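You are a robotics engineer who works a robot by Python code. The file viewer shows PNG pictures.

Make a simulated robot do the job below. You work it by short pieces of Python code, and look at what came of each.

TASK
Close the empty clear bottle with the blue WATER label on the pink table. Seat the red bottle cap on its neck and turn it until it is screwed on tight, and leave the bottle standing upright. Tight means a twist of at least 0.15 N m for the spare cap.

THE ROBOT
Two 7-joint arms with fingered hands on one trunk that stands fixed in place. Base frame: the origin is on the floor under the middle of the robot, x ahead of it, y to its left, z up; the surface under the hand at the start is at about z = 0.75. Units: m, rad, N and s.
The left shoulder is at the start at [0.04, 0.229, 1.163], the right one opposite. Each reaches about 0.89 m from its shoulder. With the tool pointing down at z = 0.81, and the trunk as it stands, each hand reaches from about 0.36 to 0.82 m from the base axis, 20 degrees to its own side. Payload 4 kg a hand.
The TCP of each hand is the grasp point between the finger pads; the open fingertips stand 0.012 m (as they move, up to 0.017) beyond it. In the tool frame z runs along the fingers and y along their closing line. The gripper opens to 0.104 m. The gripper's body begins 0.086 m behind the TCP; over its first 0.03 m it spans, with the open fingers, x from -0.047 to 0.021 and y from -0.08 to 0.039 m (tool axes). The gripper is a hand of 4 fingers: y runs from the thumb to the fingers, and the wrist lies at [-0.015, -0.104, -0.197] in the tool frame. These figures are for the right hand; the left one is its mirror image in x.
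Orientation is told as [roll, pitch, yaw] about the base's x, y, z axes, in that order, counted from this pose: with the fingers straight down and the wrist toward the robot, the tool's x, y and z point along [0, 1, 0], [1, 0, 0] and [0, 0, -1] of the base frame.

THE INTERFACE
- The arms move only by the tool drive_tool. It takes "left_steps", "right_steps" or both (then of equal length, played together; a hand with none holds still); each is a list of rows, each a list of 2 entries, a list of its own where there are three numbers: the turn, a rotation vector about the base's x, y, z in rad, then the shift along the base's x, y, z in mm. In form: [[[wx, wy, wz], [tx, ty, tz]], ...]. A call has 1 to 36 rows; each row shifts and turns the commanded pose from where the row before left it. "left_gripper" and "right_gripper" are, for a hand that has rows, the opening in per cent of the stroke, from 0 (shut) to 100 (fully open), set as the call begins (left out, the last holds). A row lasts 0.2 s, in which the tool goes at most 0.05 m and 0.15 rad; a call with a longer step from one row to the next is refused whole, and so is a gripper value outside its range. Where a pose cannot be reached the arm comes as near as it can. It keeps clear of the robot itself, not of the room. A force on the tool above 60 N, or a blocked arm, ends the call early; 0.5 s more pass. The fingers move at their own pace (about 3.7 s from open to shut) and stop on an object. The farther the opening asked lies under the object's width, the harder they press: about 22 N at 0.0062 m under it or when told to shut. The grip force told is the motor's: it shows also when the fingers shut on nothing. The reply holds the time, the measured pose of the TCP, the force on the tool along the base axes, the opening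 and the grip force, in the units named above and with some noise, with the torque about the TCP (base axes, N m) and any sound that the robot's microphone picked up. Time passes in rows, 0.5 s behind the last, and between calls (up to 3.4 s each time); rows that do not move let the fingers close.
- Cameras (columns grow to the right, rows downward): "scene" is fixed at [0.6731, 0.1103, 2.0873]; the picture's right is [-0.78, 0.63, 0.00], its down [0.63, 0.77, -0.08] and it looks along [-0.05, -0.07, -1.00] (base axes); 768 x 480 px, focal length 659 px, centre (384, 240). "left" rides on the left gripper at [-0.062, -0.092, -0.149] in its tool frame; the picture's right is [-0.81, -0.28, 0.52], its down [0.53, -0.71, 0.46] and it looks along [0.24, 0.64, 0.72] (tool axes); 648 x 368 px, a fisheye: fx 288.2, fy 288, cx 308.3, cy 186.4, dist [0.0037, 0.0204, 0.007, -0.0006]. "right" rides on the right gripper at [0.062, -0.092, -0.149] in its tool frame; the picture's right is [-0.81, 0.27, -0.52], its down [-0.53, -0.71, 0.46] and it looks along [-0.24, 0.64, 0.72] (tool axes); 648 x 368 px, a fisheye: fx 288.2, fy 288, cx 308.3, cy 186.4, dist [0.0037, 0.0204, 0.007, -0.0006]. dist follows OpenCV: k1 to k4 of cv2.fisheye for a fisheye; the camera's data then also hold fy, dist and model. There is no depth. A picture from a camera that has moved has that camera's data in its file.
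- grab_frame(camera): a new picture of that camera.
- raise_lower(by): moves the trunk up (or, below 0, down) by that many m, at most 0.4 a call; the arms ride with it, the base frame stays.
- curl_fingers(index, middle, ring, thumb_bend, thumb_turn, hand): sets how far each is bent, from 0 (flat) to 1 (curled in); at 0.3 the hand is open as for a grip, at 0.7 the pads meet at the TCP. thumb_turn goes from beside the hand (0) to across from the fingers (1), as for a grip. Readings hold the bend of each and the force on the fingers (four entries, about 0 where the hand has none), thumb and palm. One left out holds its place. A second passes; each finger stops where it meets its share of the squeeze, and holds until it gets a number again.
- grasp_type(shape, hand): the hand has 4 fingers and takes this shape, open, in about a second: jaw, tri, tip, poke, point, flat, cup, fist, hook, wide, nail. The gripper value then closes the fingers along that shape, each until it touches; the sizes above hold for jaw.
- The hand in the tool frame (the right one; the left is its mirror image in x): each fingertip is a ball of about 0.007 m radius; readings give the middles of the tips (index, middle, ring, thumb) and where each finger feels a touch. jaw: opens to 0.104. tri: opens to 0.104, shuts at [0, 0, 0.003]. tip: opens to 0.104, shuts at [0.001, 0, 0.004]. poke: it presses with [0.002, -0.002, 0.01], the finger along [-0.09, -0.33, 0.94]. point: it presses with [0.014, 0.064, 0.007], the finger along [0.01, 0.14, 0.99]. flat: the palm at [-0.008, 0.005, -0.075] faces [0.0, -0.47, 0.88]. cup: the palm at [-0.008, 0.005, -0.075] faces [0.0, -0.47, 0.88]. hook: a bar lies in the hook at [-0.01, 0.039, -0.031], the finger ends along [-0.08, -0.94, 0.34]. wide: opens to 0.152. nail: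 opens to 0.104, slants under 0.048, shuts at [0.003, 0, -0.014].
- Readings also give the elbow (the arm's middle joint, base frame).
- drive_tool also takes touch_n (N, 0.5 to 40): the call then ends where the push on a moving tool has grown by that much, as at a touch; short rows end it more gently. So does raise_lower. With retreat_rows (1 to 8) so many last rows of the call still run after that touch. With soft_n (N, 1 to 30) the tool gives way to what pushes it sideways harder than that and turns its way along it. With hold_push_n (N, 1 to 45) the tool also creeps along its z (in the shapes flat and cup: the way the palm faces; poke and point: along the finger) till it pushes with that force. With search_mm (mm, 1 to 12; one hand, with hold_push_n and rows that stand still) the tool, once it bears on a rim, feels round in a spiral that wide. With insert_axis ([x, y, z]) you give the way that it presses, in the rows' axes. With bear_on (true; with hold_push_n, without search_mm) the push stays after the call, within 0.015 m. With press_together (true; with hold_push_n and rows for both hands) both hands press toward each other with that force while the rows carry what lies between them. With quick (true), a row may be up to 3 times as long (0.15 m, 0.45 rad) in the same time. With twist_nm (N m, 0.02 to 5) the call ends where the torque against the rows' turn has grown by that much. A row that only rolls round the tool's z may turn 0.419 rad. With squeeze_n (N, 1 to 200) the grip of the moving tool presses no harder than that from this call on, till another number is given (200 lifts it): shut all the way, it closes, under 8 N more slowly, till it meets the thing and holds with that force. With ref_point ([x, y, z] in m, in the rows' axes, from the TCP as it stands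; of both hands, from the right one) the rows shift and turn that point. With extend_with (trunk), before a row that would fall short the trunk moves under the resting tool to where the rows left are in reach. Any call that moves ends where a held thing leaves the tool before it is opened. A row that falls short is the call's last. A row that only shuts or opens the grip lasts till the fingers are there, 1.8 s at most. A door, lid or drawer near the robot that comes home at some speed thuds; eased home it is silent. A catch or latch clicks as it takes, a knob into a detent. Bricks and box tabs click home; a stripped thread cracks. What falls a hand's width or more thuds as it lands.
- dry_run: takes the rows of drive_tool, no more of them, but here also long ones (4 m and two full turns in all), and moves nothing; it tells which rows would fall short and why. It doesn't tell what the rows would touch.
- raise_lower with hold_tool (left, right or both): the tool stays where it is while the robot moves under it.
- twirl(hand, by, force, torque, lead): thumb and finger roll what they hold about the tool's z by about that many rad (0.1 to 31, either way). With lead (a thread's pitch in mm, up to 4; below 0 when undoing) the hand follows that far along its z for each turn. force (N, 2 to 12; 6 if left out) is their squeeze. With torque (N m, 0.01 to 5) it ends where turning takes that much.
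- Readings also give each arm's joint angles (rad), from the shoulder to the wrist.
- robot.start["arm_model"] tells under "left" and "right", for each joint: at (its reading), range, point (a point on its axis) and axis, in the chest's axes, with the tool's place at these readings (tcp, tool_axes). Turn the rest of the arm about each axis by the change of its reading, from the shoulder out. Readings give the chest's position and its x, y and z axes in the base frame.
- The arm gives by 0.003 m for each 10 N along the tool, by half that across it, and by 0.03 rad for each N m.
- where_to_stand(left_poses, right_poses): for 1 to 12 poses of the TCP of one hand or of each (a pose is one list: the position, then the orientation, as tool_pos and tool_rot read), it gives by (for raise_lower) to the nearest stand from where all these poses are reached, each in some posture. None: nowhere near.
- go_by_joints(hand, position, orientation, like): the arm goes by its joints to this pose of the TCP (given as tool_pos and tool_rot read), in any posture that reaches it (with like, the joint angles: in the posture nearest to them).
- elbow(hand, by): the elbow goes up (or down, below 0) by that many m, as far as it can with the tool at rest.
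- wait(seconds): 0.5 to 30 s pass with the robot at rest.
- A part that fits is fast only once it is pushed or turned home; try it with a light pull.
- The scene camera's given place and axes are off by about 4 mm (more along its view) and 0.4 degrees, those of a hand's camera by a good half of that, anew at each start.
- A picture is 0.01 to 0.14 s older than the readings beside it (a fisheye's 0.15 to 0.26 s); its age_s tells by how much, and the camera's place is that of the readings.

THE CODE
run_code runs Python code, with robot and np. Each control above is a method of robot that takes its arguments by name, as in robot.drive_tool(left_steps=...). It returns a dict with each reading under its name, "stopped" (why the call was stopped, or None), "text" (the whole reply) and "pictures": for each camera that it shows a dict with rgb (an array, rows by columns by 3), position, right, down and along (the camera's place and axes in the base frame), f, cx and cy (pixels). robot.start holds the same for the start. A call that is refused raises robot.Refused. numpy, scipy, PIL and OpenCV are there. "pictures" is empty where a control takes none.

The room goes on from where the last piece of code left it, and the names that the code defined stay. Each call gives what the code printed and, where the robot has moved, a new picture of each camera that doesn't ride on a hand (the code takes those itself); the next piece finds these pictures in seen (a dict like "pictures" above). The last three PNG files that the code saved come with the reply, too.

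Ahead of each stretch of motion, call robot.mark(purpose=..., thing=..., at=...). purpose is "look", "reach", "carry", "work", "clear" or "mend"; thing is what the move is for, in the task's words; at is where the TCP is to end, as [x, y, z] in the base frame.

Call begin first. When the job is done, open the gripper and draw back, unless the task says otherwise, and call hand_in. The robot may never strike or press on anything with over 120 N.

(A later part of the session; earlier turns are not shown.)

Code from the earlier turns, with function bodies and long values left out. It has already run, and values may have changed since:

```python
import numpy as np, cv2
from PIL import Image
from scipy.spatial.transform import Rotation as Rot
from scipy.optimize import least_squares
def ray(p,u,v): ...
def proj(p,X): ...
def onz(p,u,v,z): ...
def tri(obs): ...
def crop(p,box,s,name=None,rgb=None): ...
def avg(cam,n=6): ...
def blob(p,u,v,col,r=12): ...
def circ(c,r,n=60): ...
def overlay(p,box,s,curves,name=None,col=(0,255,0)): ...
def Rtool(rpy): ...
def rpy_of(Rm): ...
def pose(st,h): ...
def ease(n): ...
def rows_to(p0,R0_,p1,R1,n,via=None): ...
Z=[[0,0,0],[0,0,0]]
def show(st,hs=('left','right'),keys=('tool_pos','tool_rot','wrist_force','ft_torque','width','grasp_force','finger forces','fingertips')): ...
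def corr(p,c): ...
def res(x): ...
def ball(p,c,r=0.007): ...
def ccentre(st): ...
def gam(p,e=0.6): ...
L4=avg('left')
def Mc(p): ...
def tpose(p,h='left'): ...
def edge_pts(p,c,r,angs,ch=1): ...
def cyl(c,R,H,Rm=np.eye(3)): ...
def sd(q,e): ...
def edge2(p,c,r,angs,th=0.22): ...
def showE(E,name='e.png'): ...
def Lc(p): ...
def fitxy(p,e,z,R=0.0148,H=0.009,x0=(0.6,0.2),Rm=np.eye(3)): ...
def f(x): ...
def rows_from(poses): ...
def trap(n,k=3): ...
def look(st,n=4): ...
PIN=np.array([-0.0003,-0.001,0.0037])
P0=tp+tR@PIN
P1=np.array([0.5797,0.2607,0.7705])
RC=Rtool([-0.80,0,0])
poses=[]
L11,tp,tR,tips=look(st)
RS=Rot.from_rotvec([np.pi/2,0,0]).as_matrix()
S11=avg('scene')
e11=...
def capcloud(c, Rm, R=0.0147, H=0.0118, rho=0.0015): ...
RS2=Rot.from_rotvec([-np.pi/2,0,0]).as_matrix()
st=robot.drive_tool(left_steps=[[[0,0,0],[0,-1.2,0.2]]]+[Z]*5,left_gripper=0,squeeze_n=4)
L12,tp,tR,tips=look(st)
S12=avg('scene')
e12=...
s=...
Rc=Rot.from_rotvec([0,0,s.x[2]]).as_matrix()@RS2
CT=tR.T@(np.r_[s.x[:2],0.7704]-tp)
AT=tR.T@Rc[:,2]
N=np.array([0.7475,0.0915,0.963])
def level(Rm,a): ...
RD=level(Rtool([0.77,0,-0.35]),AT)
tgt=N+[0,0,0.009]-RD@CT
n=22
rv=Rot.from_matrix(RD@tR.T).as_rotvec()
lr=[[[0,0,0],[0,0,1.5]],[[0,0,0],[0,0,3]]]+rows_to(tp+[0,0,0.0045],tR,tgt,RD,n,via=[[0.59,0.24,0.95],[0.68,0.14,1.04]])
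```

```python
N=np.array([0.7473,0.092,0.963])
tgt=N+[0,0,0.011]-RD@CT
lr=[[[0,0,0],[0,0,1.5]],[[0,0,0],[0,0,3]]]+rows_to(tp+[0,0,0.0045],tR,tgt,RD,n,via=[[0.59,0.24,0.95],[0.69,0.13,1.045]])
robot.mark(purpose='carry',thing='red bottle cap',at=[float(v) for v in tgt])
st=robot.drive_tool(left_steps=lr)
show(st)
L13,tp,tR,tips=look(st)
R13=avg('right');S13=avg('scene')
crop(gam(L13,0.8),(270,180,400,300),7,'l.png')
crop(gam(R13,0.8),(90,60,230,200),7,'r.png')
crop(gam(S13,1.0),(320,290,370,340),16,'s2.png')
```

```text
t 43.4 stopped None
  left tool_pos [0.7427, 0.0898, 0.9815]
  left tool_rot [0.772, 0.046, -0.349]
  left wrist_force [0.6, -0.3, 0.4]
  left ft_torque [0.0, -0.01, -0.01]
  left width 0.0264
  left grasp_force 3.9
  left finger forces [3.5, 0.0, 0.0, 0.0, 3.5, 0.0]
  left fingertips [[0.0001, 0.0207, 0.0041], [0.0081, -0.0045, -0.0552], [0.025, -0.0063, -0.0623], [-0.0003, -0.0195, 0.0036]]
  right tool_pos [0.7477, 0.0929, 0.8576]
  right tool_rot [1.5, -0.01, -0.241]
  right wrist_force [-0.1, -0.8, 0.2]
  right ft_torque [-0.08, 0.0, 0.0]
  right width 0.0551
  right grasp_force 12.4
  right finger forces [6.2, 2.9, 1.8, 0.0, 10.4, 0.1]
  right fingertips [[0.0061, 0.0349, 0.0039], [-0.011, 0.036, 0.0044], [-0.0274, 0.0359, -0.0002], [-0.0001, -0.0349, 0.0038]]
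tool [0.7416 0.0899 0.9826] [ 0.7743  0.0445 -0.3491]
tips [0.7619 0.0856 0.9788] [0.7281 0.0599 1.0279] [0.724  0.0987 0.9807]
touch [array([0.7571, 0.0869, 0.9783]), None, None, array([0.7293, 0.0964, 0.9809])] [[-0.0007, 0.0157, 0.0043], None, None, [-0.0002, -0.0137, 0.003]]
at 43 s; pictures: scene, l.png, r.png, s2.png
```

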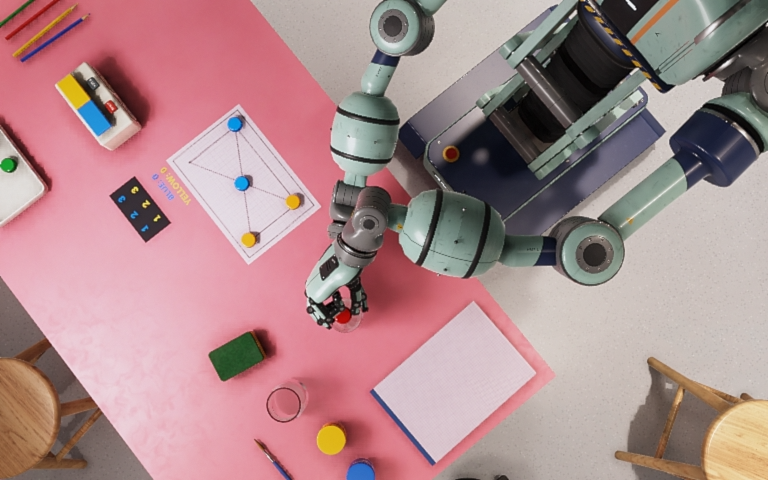

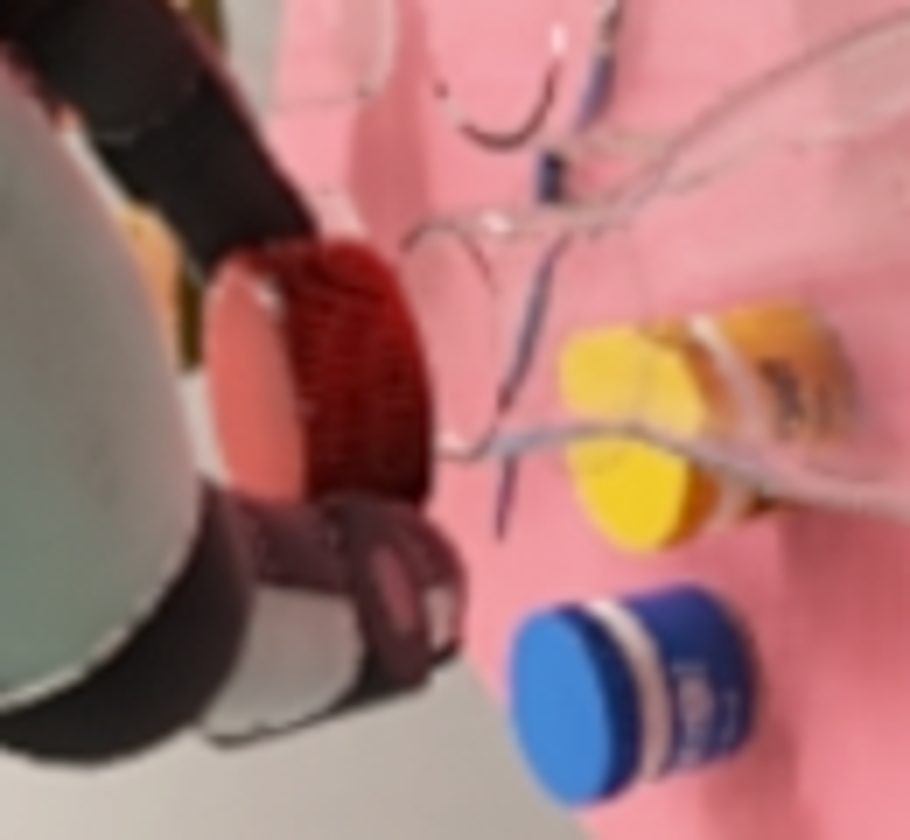

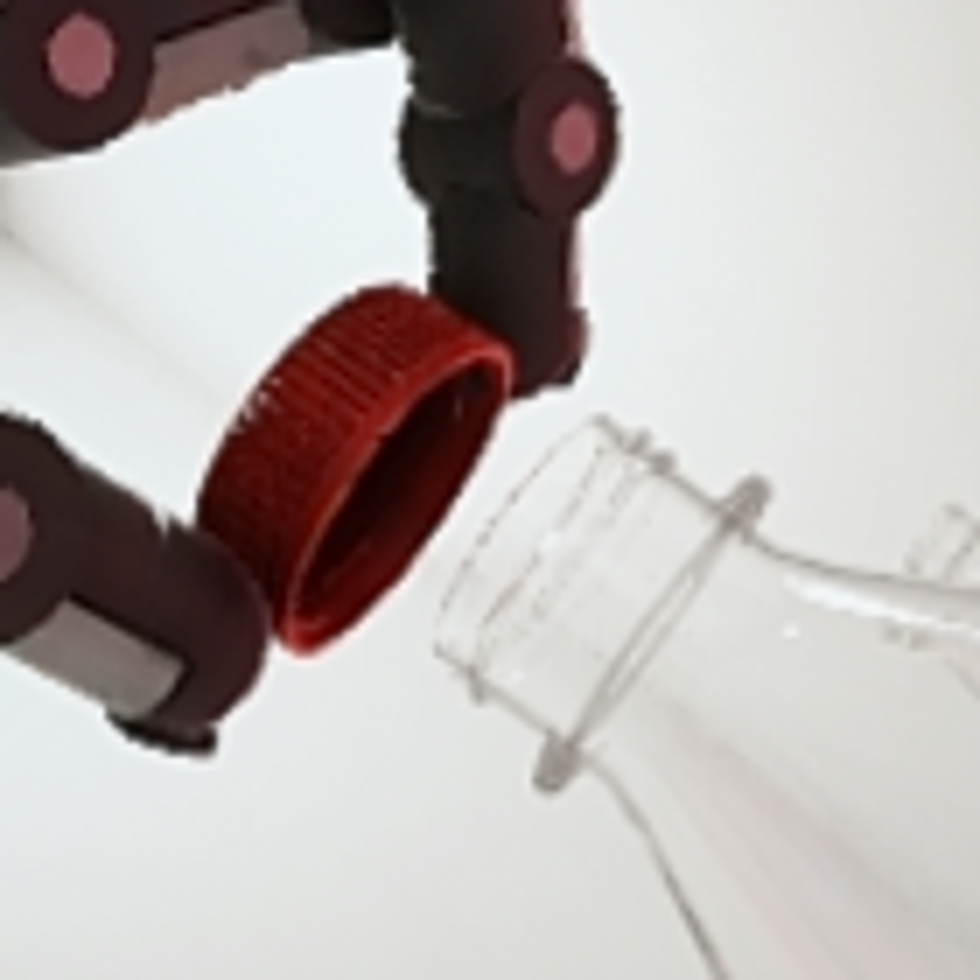

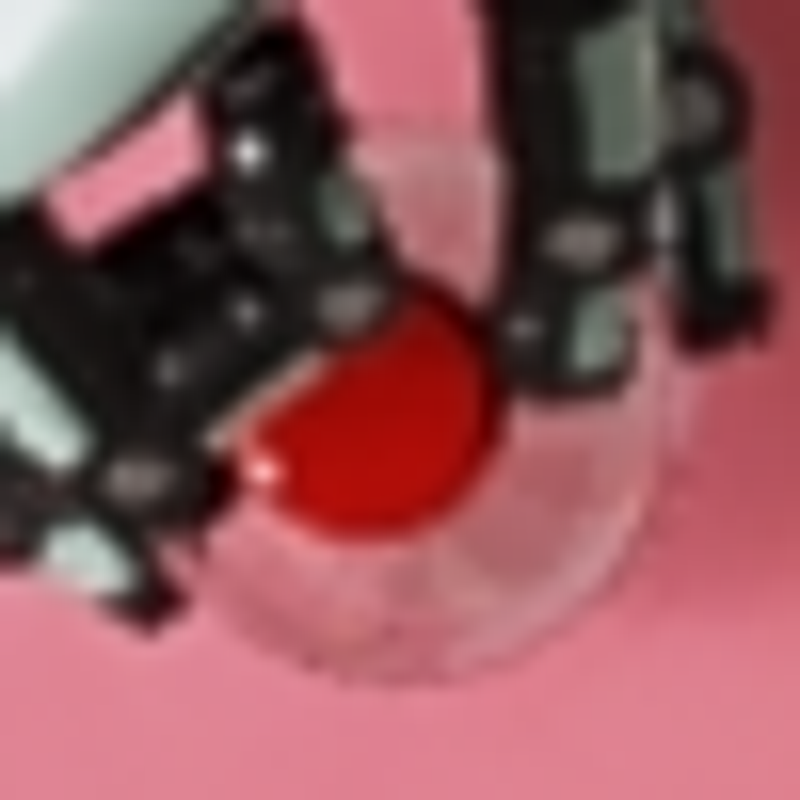

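```python
def px(box,s,L): return np.array(L,float)/s+box
def sd_ell(q,e):
    return sd(q,e)
rim_r=px((90,60),7,[(515,362),(497,337),(445,355),(385,412),(333,480),(297,560),(279,625),(298,656),(340,637),(400,576),(460,490),(500,420)])
sil_r=edge_pts(R13,(90+358/7,60+465/7),24,list(range(168,290,6))+list(range(335,360,6))+list(range(0,112,6)))
sil_l=px((270,180),7,[(345,237),(376,250),(401,290),(421,350),(432,420),(433,470),(427,505),(275,238),(235,255),(214,290),(205,350),(209,420)])
sil_s=edge_pts(S13,(320+365/16,290+403/16),8.8,list(range(5,130,8))+[300,308,316])
showE({'r':(R13,np.r_[sil_r,rim_r]),'l':(L13,sil_l),'s':(S13,sil_s)})
def tilt(a,b): return Rot.from_rotvec([a,b,0]).as_matrix()
mouth={'r':px((90,60),7,(516.5,534)),'l':px((270,180),7,(449,343)),'s':np.array([341.7,316.3])}
cams={'r':R13,'l':Lc(L13),'s':S13}
Nn,_=tri([(cams['l'],*mouth['l']),(Lc(L4),371.5,103.5)]);print(Nn,_, tri([(cams[k],*mouth[k]) for k in cams]))
o,d=ray(cams['l'],*mouth['l']);Nn=o+d*((N-o)@d);print('mouth',Nn)
off={k:mouth[k]-proj(cams[k],Nn)[0] for k in cams};print(off)
def f(x):
    Rm=tilt(x[3],x[4]);cl=capcloud(x[:3],Rm,x[5],x[6])
    return np.r_[sd(proj(cams['r'],cl)+off['r'],sil_r),sd(proj(cams['r'],cl[:72])+off['r'],rim_r),sd(proj(cams['l'],cl)+off['l'],sil_l),2*sd(proj(cams['s'],cl)+off['s'],sil_s)]
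s=least_squares(f,np.r_[Nn+[0,0,0.011],0,0,0.0147,0.0115],x_scale=1e-3,loss='soft_l1');print(s.x,np.abs(s.fun).mean(),'offset',s.x[:3]-Nn);capfit=s.x
print('flange pred',(proj(R13,Nn-[0,0,0.0145])[0]+off['r']-[90,60])*7,'seen 652,634')
g=dict(gam(R13,0.8));g['cx']+=off['r'][0];g['cy']+=off['r'][1]
overlay(g,(100,80,450,350),4,[circ(Nn,0.0125,24),circ(Nn-[0,0,0.0145],0.0165,24),circ(Nn-[0,0,0.094],0.031),circ(Nn-[0,0,0.21],0.029),capcloud(capfit[:3],tilt(*capfit[3:5]),*capfit[5:])[::4]],'r.png')
```

```text
[0.7498 0.093  0.9618] [array([0.9, 0.5]), array([-0.1, -0.9])] (array([0.7491, 0.0918, 0.9642]), [array([ 1.8, -0.2]), array([-1.4,  0.1]), array([ 0.5, -0.3])])
mouth [0.7482 0.0912 0.9636]
{'r': array([-2.057 , -0.4691]), 'l': array([-0.0304, -0.0114]), 's': array([-0.7655,  0.8278])}
[ 0.7441  0.0914  0.9733 -0.0629  0.0399  0.0144  0.0109] 0.6827231395754506 offset [-0.0042  0.0002  0.0098]
flange pred [650.5039 633.4877] seen 652,634
at 43 s; pictures: e.png, r.png
```

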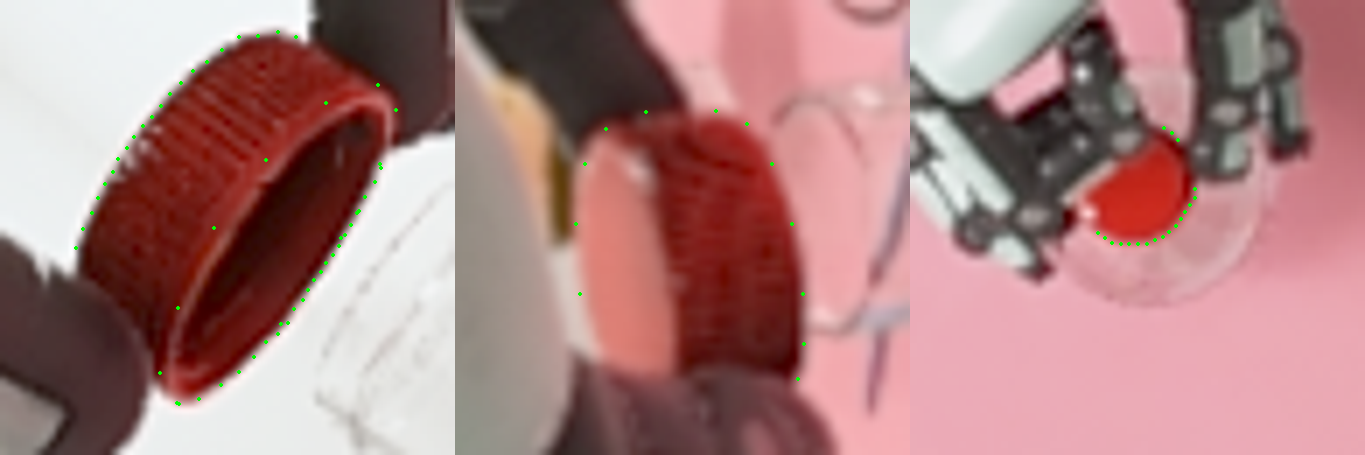

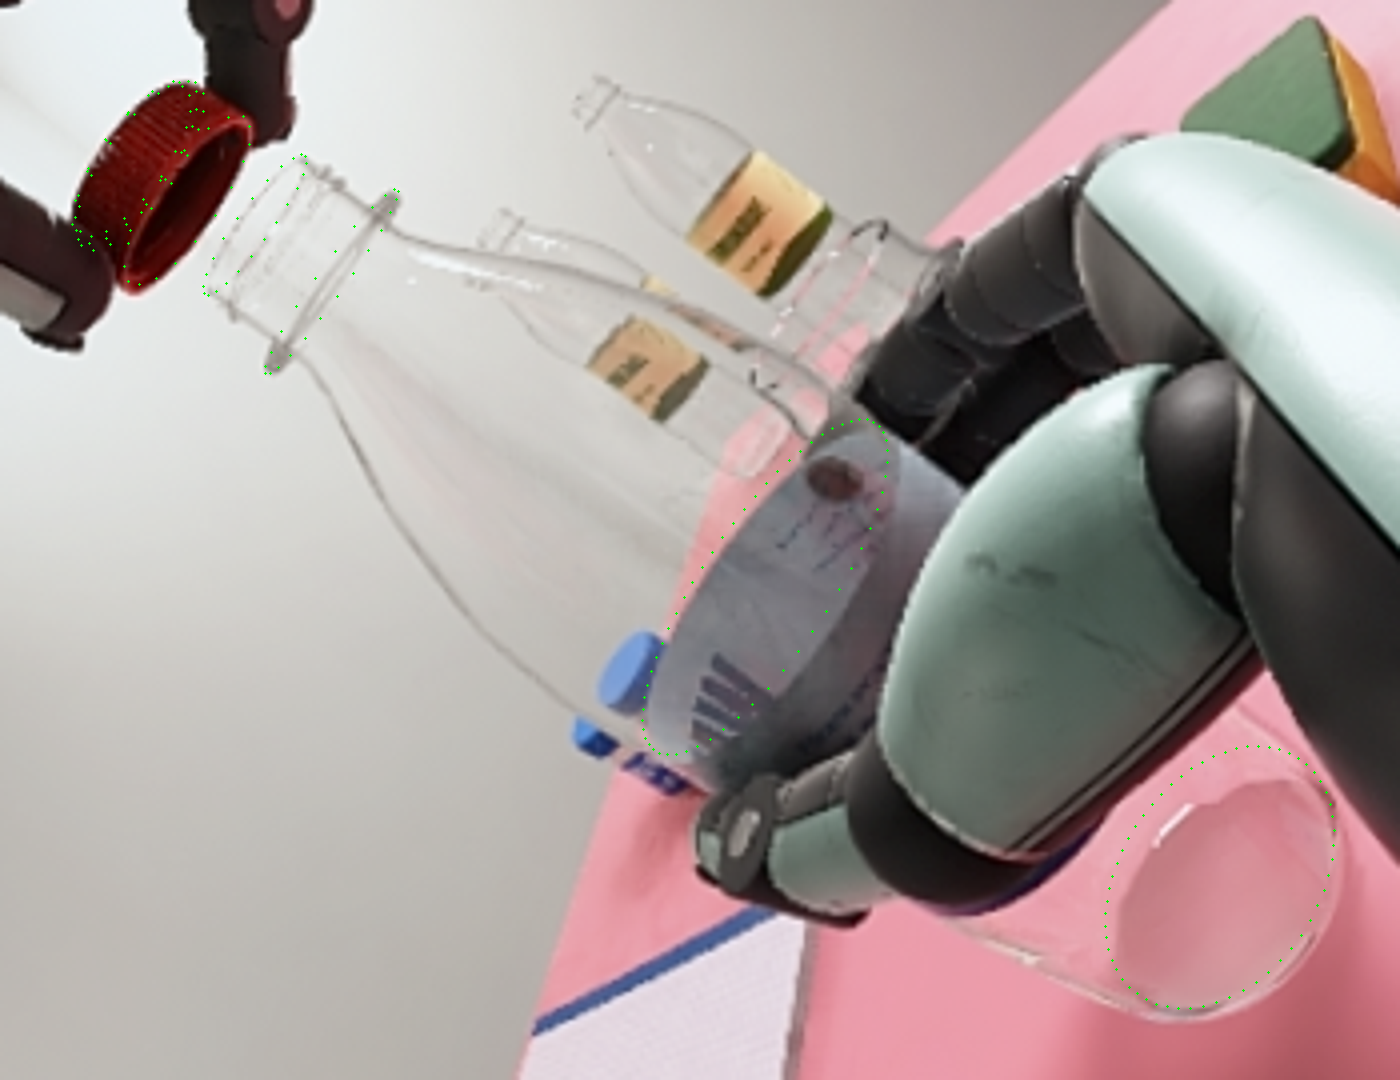

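```python
rim_r2=np.array([[107+0,0]])
def f2(x,fix=None):
    t=x[3:5] if fix is None else fix
    cl=capcloud(x[:3],tilt(*t),x[5],x[6])
    return np.r_[sd(proj(cams['r'],cl)+off['r'],sil_r),sd(proj(cams['r'],cl[:72])+off['r'],rim_r[[0,1,6,7]]),sd(proj(cams['l'],cl)+off['l'],sil_l)-x[7],2*(sd(proj(cams['s'],cl)+off['s'],sil_s)-x[8]),x[7]/0.5,x[8]/0.3]
ims=[];iml=[]
for fix in (None,(0,0)):
    s=least_squares(f2,np.r_[capfit,0,0],x_scale=[1e-3]*7+[1,1],loss='soft_l1',args=(fix,));print(s.x,np.abs(s.fun).mean(),'offset',s.x[:3]-Nn)
    if fix is None: cf=s.x
    t=s.x[3:5] if fix is None else fix
    cl=capcloud(s.x[:3],tilt(*t),*s.x[5:7]); cl=np.r_[cl[:72:2],cl[216::2]]
    g=dict(gam(R13,0.6));g['cx']+=off['r'][0];g['cy']+=off['r'][1]
    ims.append(np.array(overlay(g,(110,95,170,160),11,[cl])));iml.append(np.array(overlay(gam(cams['l']),(285,200,345,265),11,[cl])))
Image.fromarray(np.vstack([np.hstack(ims),np.hstack(iml)])).save('e.png')
```

```text
[ 0.7443  0.0922  0.9736 -0.0491  0.0334  0.0152  0.0106 -0.0413 -0.9115] 0.6142995656714358 offset [-0.004  0.001  0.01 ]
[ 0.7446  0.0926  0.973   0.0064  0.0373  0.0152  0.0118 -0.5538 -0.958 ] 0.6833677204784676 offset [-0.0036  0.0014  0.0095]
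at 43 s; pictures: e.png
```

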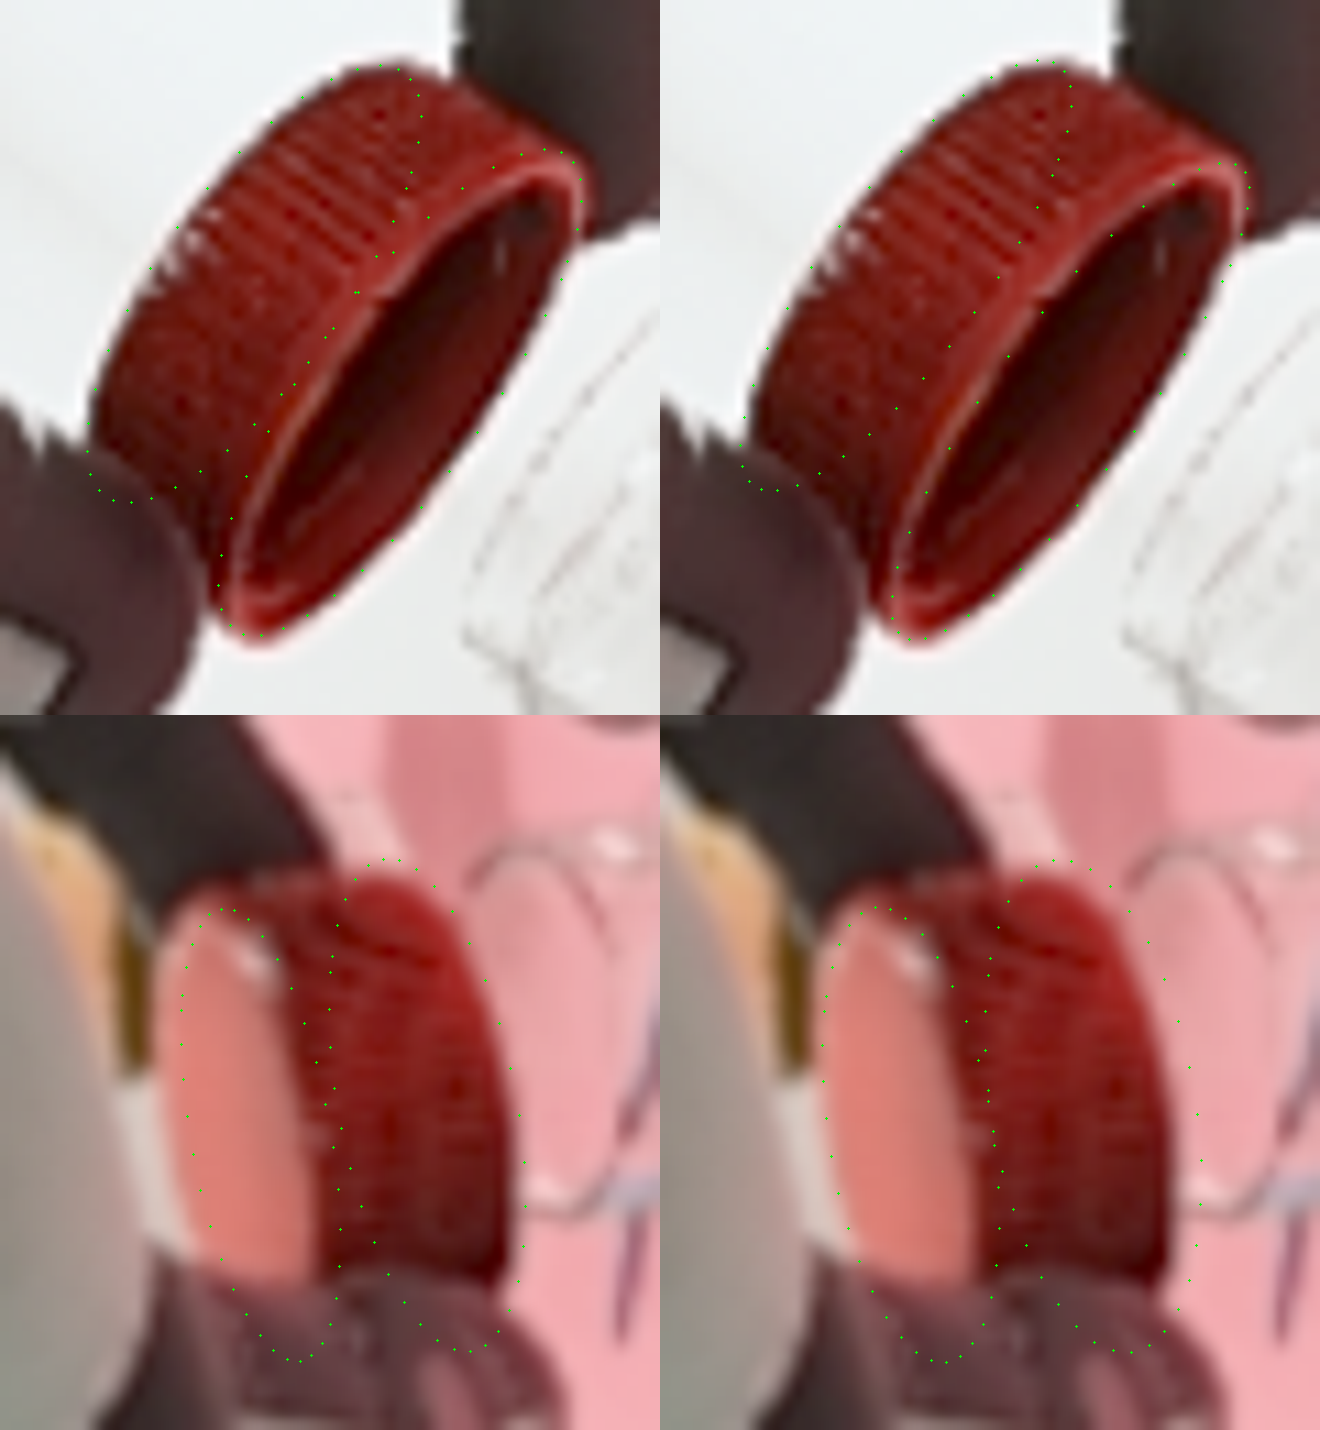

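```python
L14=avg('left',10);R14=avg('right',10);S14=avg('scene',10)
tp,tR=tpose(L14);print(tp,rpy_of(tR))
crop(gam(L14,1.0),(290,200,370,260),14,'l.png')
crop(gam(R14,1.0),(110,90,210,180),11,'r.png')
a=np.hstack([np.array(crop(gam(p,0.8),(328,302,356,330),25)) for p in (S12,S14)]);Image.fromarray(a).save('s2.png')
```

```text
[0.7416 0.0899 0.9826] [ 0.7743  0.0445 -0.3491]
at 43 s; pictures: l.png, r.png, s2.png
```

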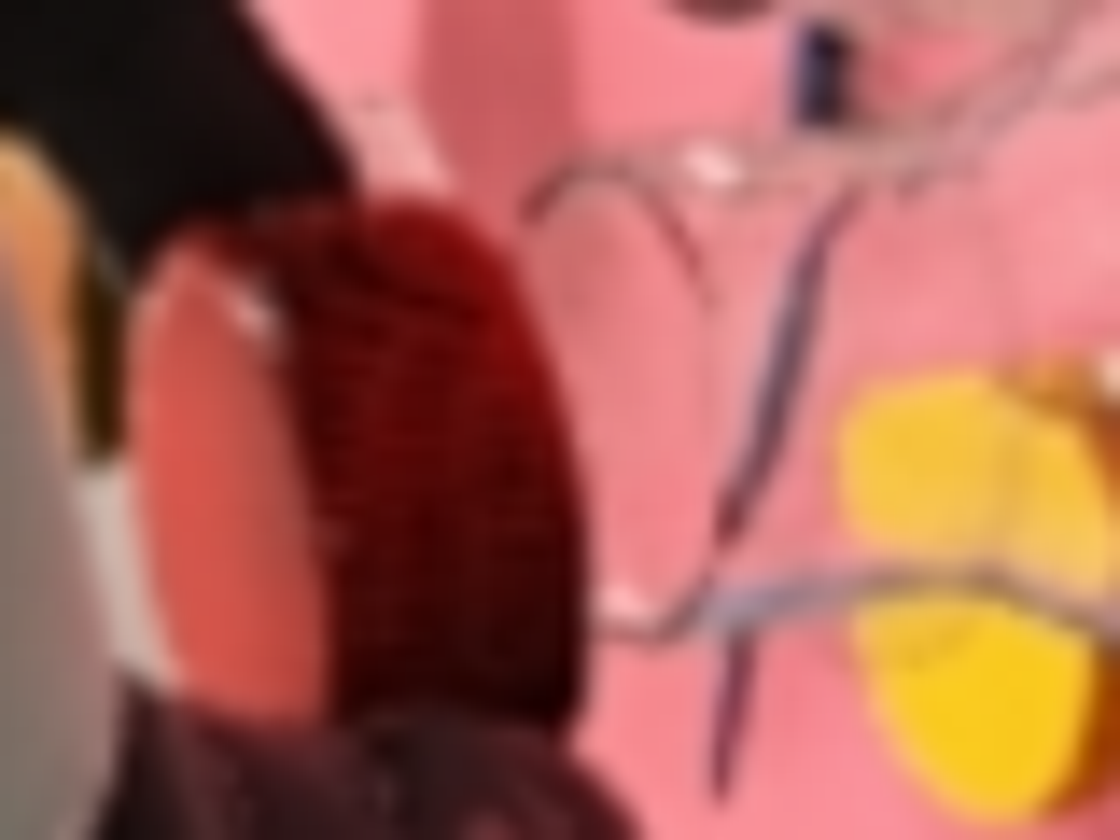

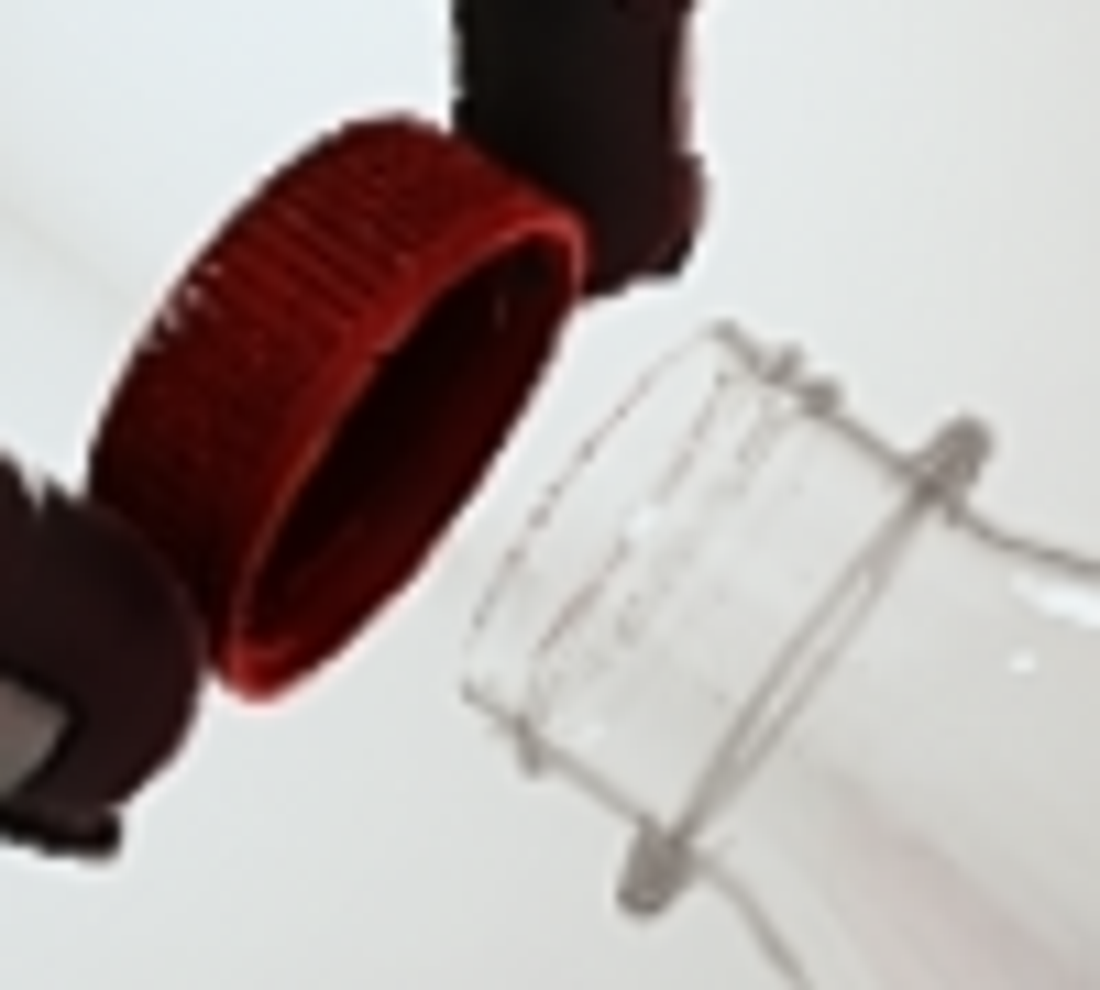

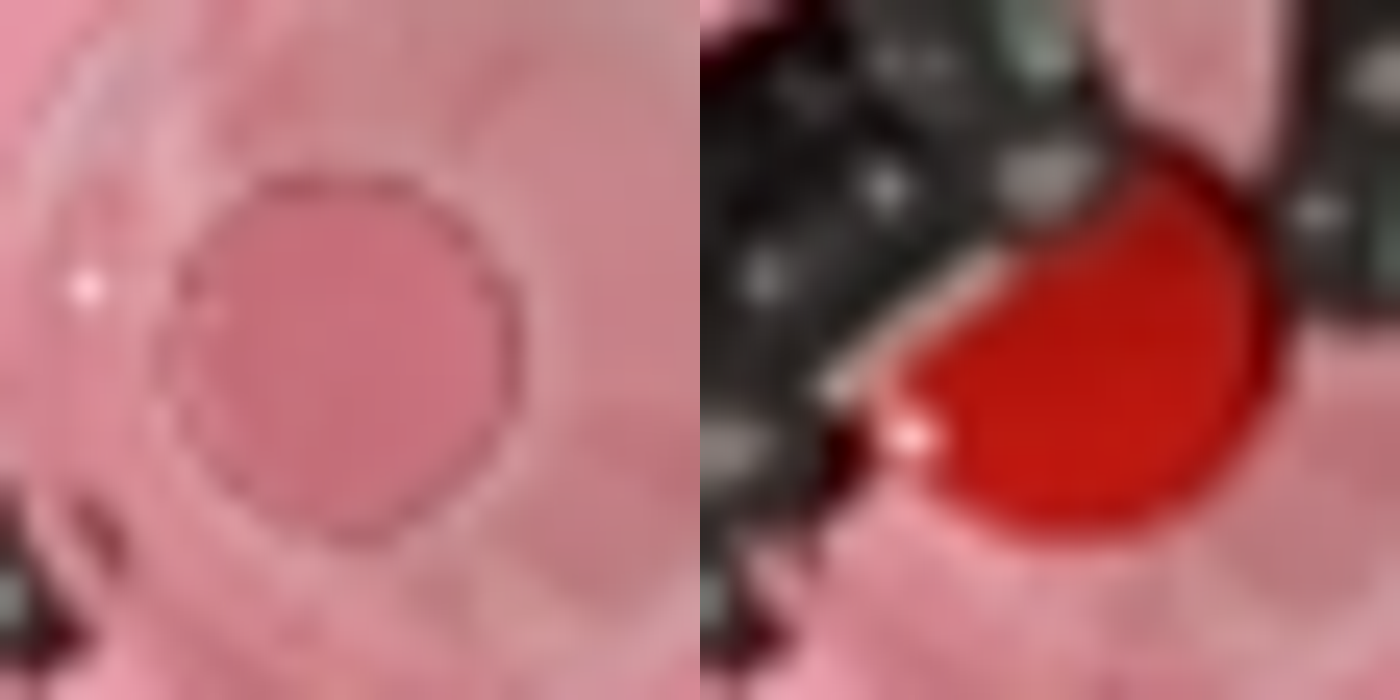

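```python
rim=np.array([0.7443,0.0919,0.9735]); CT=tR.T@(rim-tp)
Rn=tilt(0.04,-0.03)@tR; tgt=Nn+[0,0,0.0025]-Rn@CT
robot.mark(purpose='carry',thing='red bottle cap',at=[float(v) for v in tgt])
st=robot.drive_tool(left_steps=rows_to(tp,tR,tgt,Rn,5)+[Z])
show(st,('left',))
L15,tp,tR,tips=look(st,8);print('rim',tp+tR@CT-Nn)
R15=avg('right',8);S15=avg('scene',8)
crop(gam(L15,1.0),(290,200,370,260),14,'l.png')
crop(gam(R15,0.8),(110,90,210,180),11,'r.png')
a=np.hstack([np.array(crop(gam(p,0.8),(328,302,356,330),25)) for p in (S12,S15)]);Image.fromarray(a).save('s2.png')
```

```text
t 44.7 stopped None
  left tool_pos [0.7462, 0.0903, 0.9739]
  left tool_rot [0.822, 0.032, -0.355]
  left wrist_force [0.2, 0.4, 0.0]
  left ft_torque [0.0, 0.01, -0.01]
  left width 0.026
  left grasp_force 4.3
  left finger forces [3.6, 0.1, 0.1, 0.0, 3.6, 0.0]
  left fingertips [[0.0001, 0.0207, 0.0041], [0.0081, -0.0045, -0.0552], [0.025, -0.0051, -0.0616], [-0.0003, -0.0195, 0.0036]]
tool [0.7453 0.0908 0.9748] [ 0.8199  0.0313 -0.3533]
tips [0.7656 0.0865 0.9714] [0.7303 0.0592 1.0185] [0.7277 0.0998 0.9728]
touch [array([0.7606, 0.0869, 0.9714]), None, None, array([0.7329, 0.0982, 0.9732])] [[-0.001, 0.0159, 0.0032], None, None, [0.0003, -0.0141, 0.0034]]
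rim [-0.      0.0019  0.0023]
at 45 s; pictures: scene, l.png, r.png, s2.png
```

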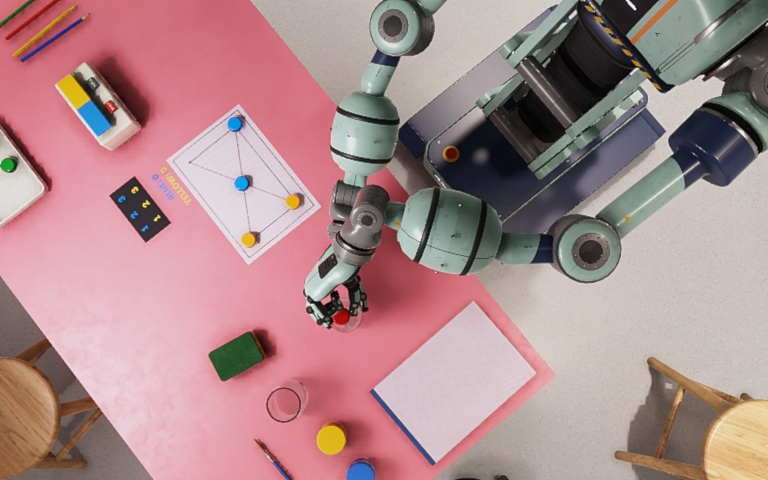

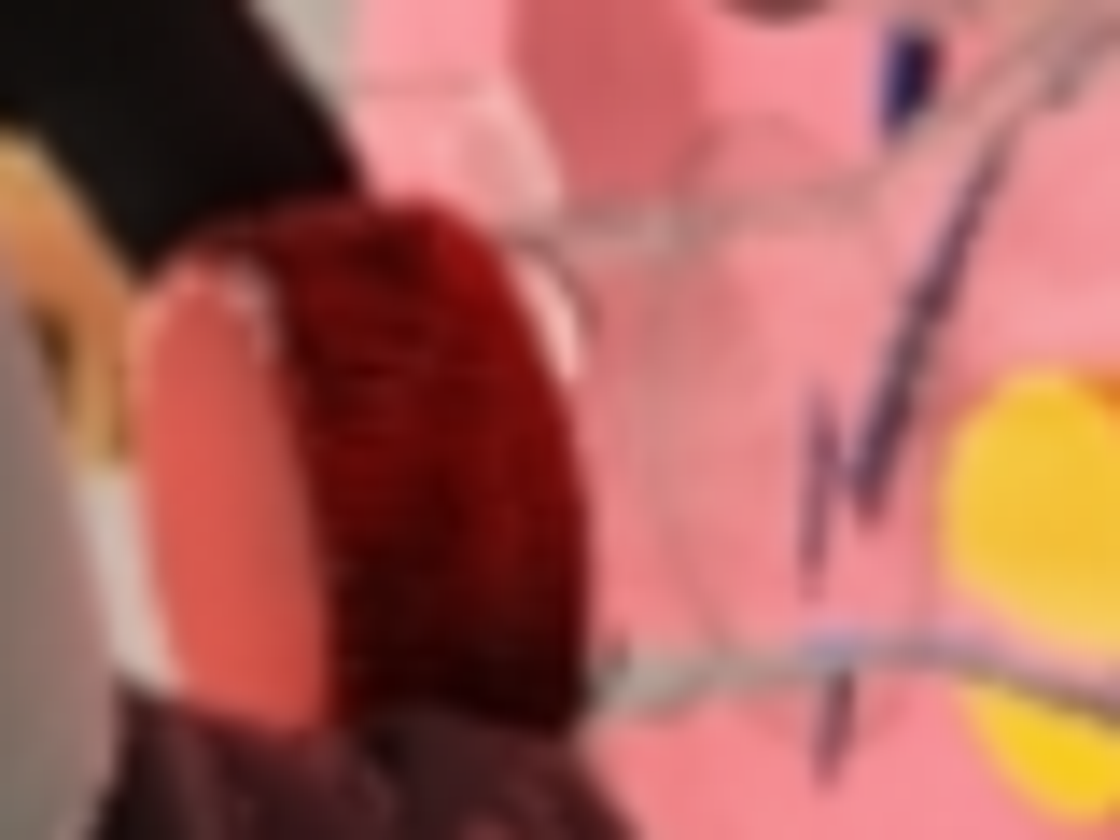

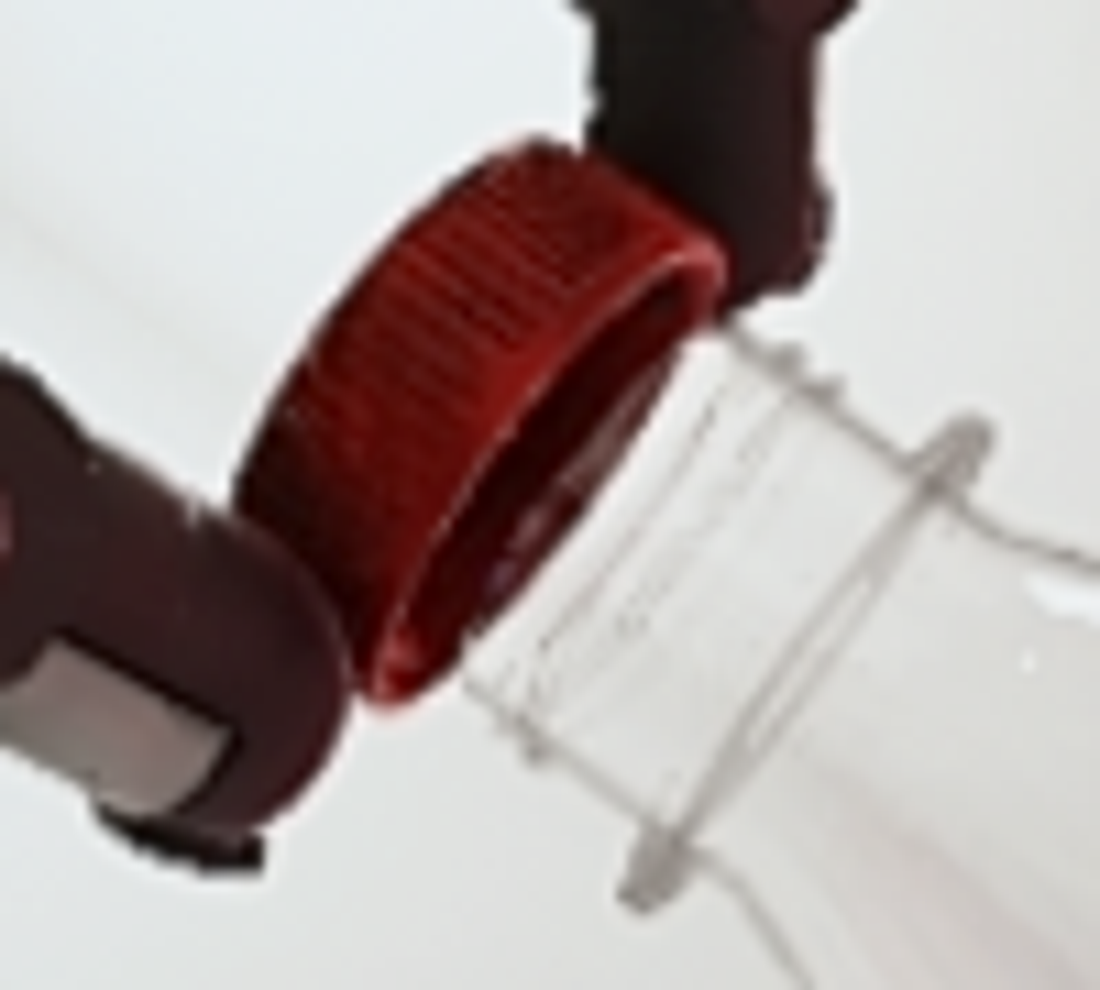

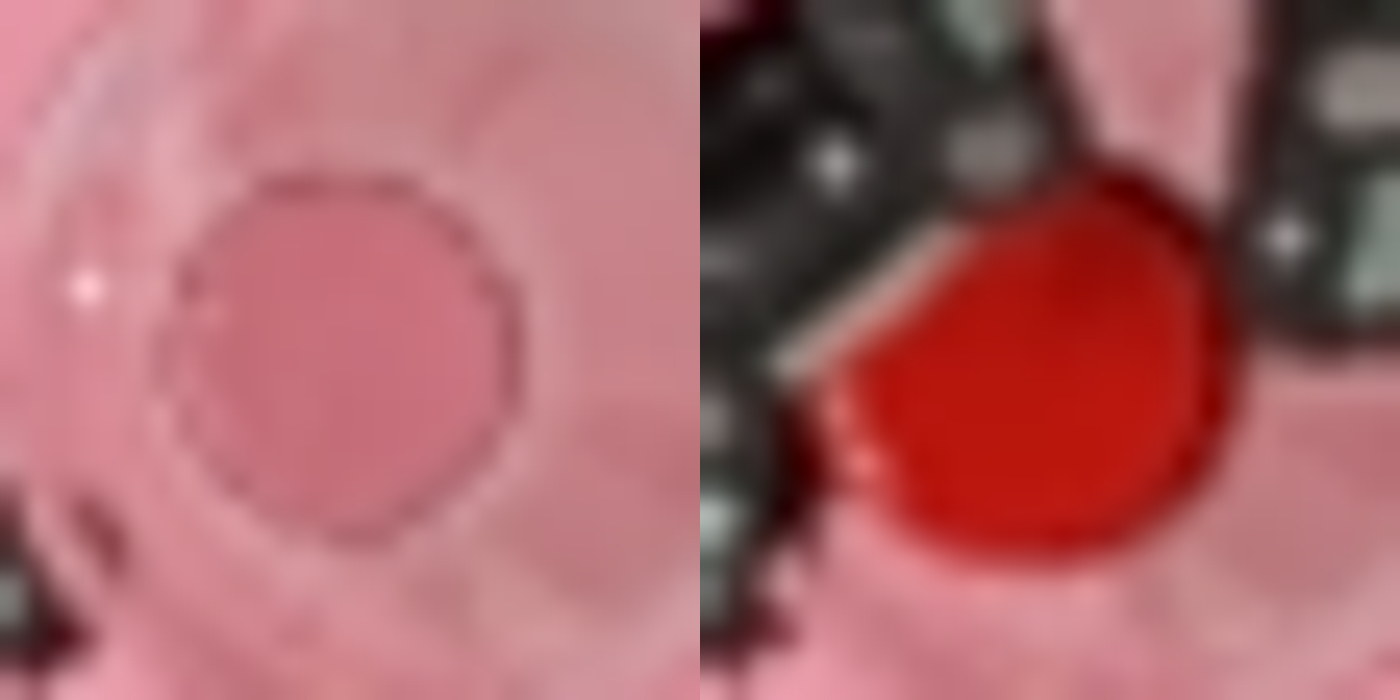

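```python
robot.mark(purpose='carry',thing='red bottle cap',at=[float(v) for v in tp-[0,0,0.008]])
st=robot.drive_tool(left_steps=[[[0,0,0],[0,0,-0.9]]]*14,touch_n=2.5)
show(st)
def views(st):
    p,tp,tR,tips=look(st,4); r=avg('right',4)
    crop(gam(p,0.8),(270,180,400,300),7,'l.png');crop(gam(r,0.8),(110,90,210,180),11,'r.png')
    return p,r,tp,tR,tips
L16,R16,tp,tR,tips=views(st);print('rim',tp+tR@CT-Nn)
```

```text
t 47.9 stopped stopped in row 13 (left hand): the force on the tool changed by as much as was asked; the commanded pose now lies on the row's line, as far along as the tool got
  left tool_pos [0.7457, 0.0884, 0.9659]
  left tool_rot [0.822, 0.034, -0.355]
  left wrist_force [-1.4, 0.9, 1.4]
  left ft_torque [0.02, 0.01, 0.0]
  left width 0.0259
  left grasp_force 3.8
  left finger forces [3.4, 0.1, 0.0, 0.1, 3.9, 0.0]
  left fingertips [[0.0001, 0.0207, 0.0041], [0.0081, -0.0045, -0.0552], [0.025, -0.0051, -0.0616], [-0.0003, -0.0195, 0.0036]]
  right tool_pos [0.7476, 0.0928, 0.8576]
  right tool_rot [1.5, -0.01, -0.241]
  right wrist_force [0.0, -1.0, 0.5]
  right ft_torque [-0.03, 0.01, 0.03]
  right width 0.0557
  right grasp_force 11.4
  right finger forces [5.9, 4.0, 2.1, 0.0, 10.6, 0.0]
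  right fingertips [[0.0061, 0.0349, 0.0039], [-0.0104, 0.0351, 0.0032], [-0.0269, 0.0345, 0.0001], [-0.0001, -0.0349, 0.0038]]
tool [0.7462 0.0894 0.9658] [ 0.8189  0.0319 -0.3541]
tips [0.7666 0.0852 0.9624] [0.7312 0.0579 1.0096] [0.7287 0.0985 0.9638]
touch [array([0.7617, 0.0859, 0.9624]), None, None, array([0.7342, 0.0972, 0.9649])] [[-0.0007, 0.0159, 0.0035], None, None, [0.0011, -0.0139, 0.0032]]
rim [ 0.0009  0.0006 -0.0067]
at 48 s; pictures: scene, l.png, r.png
```

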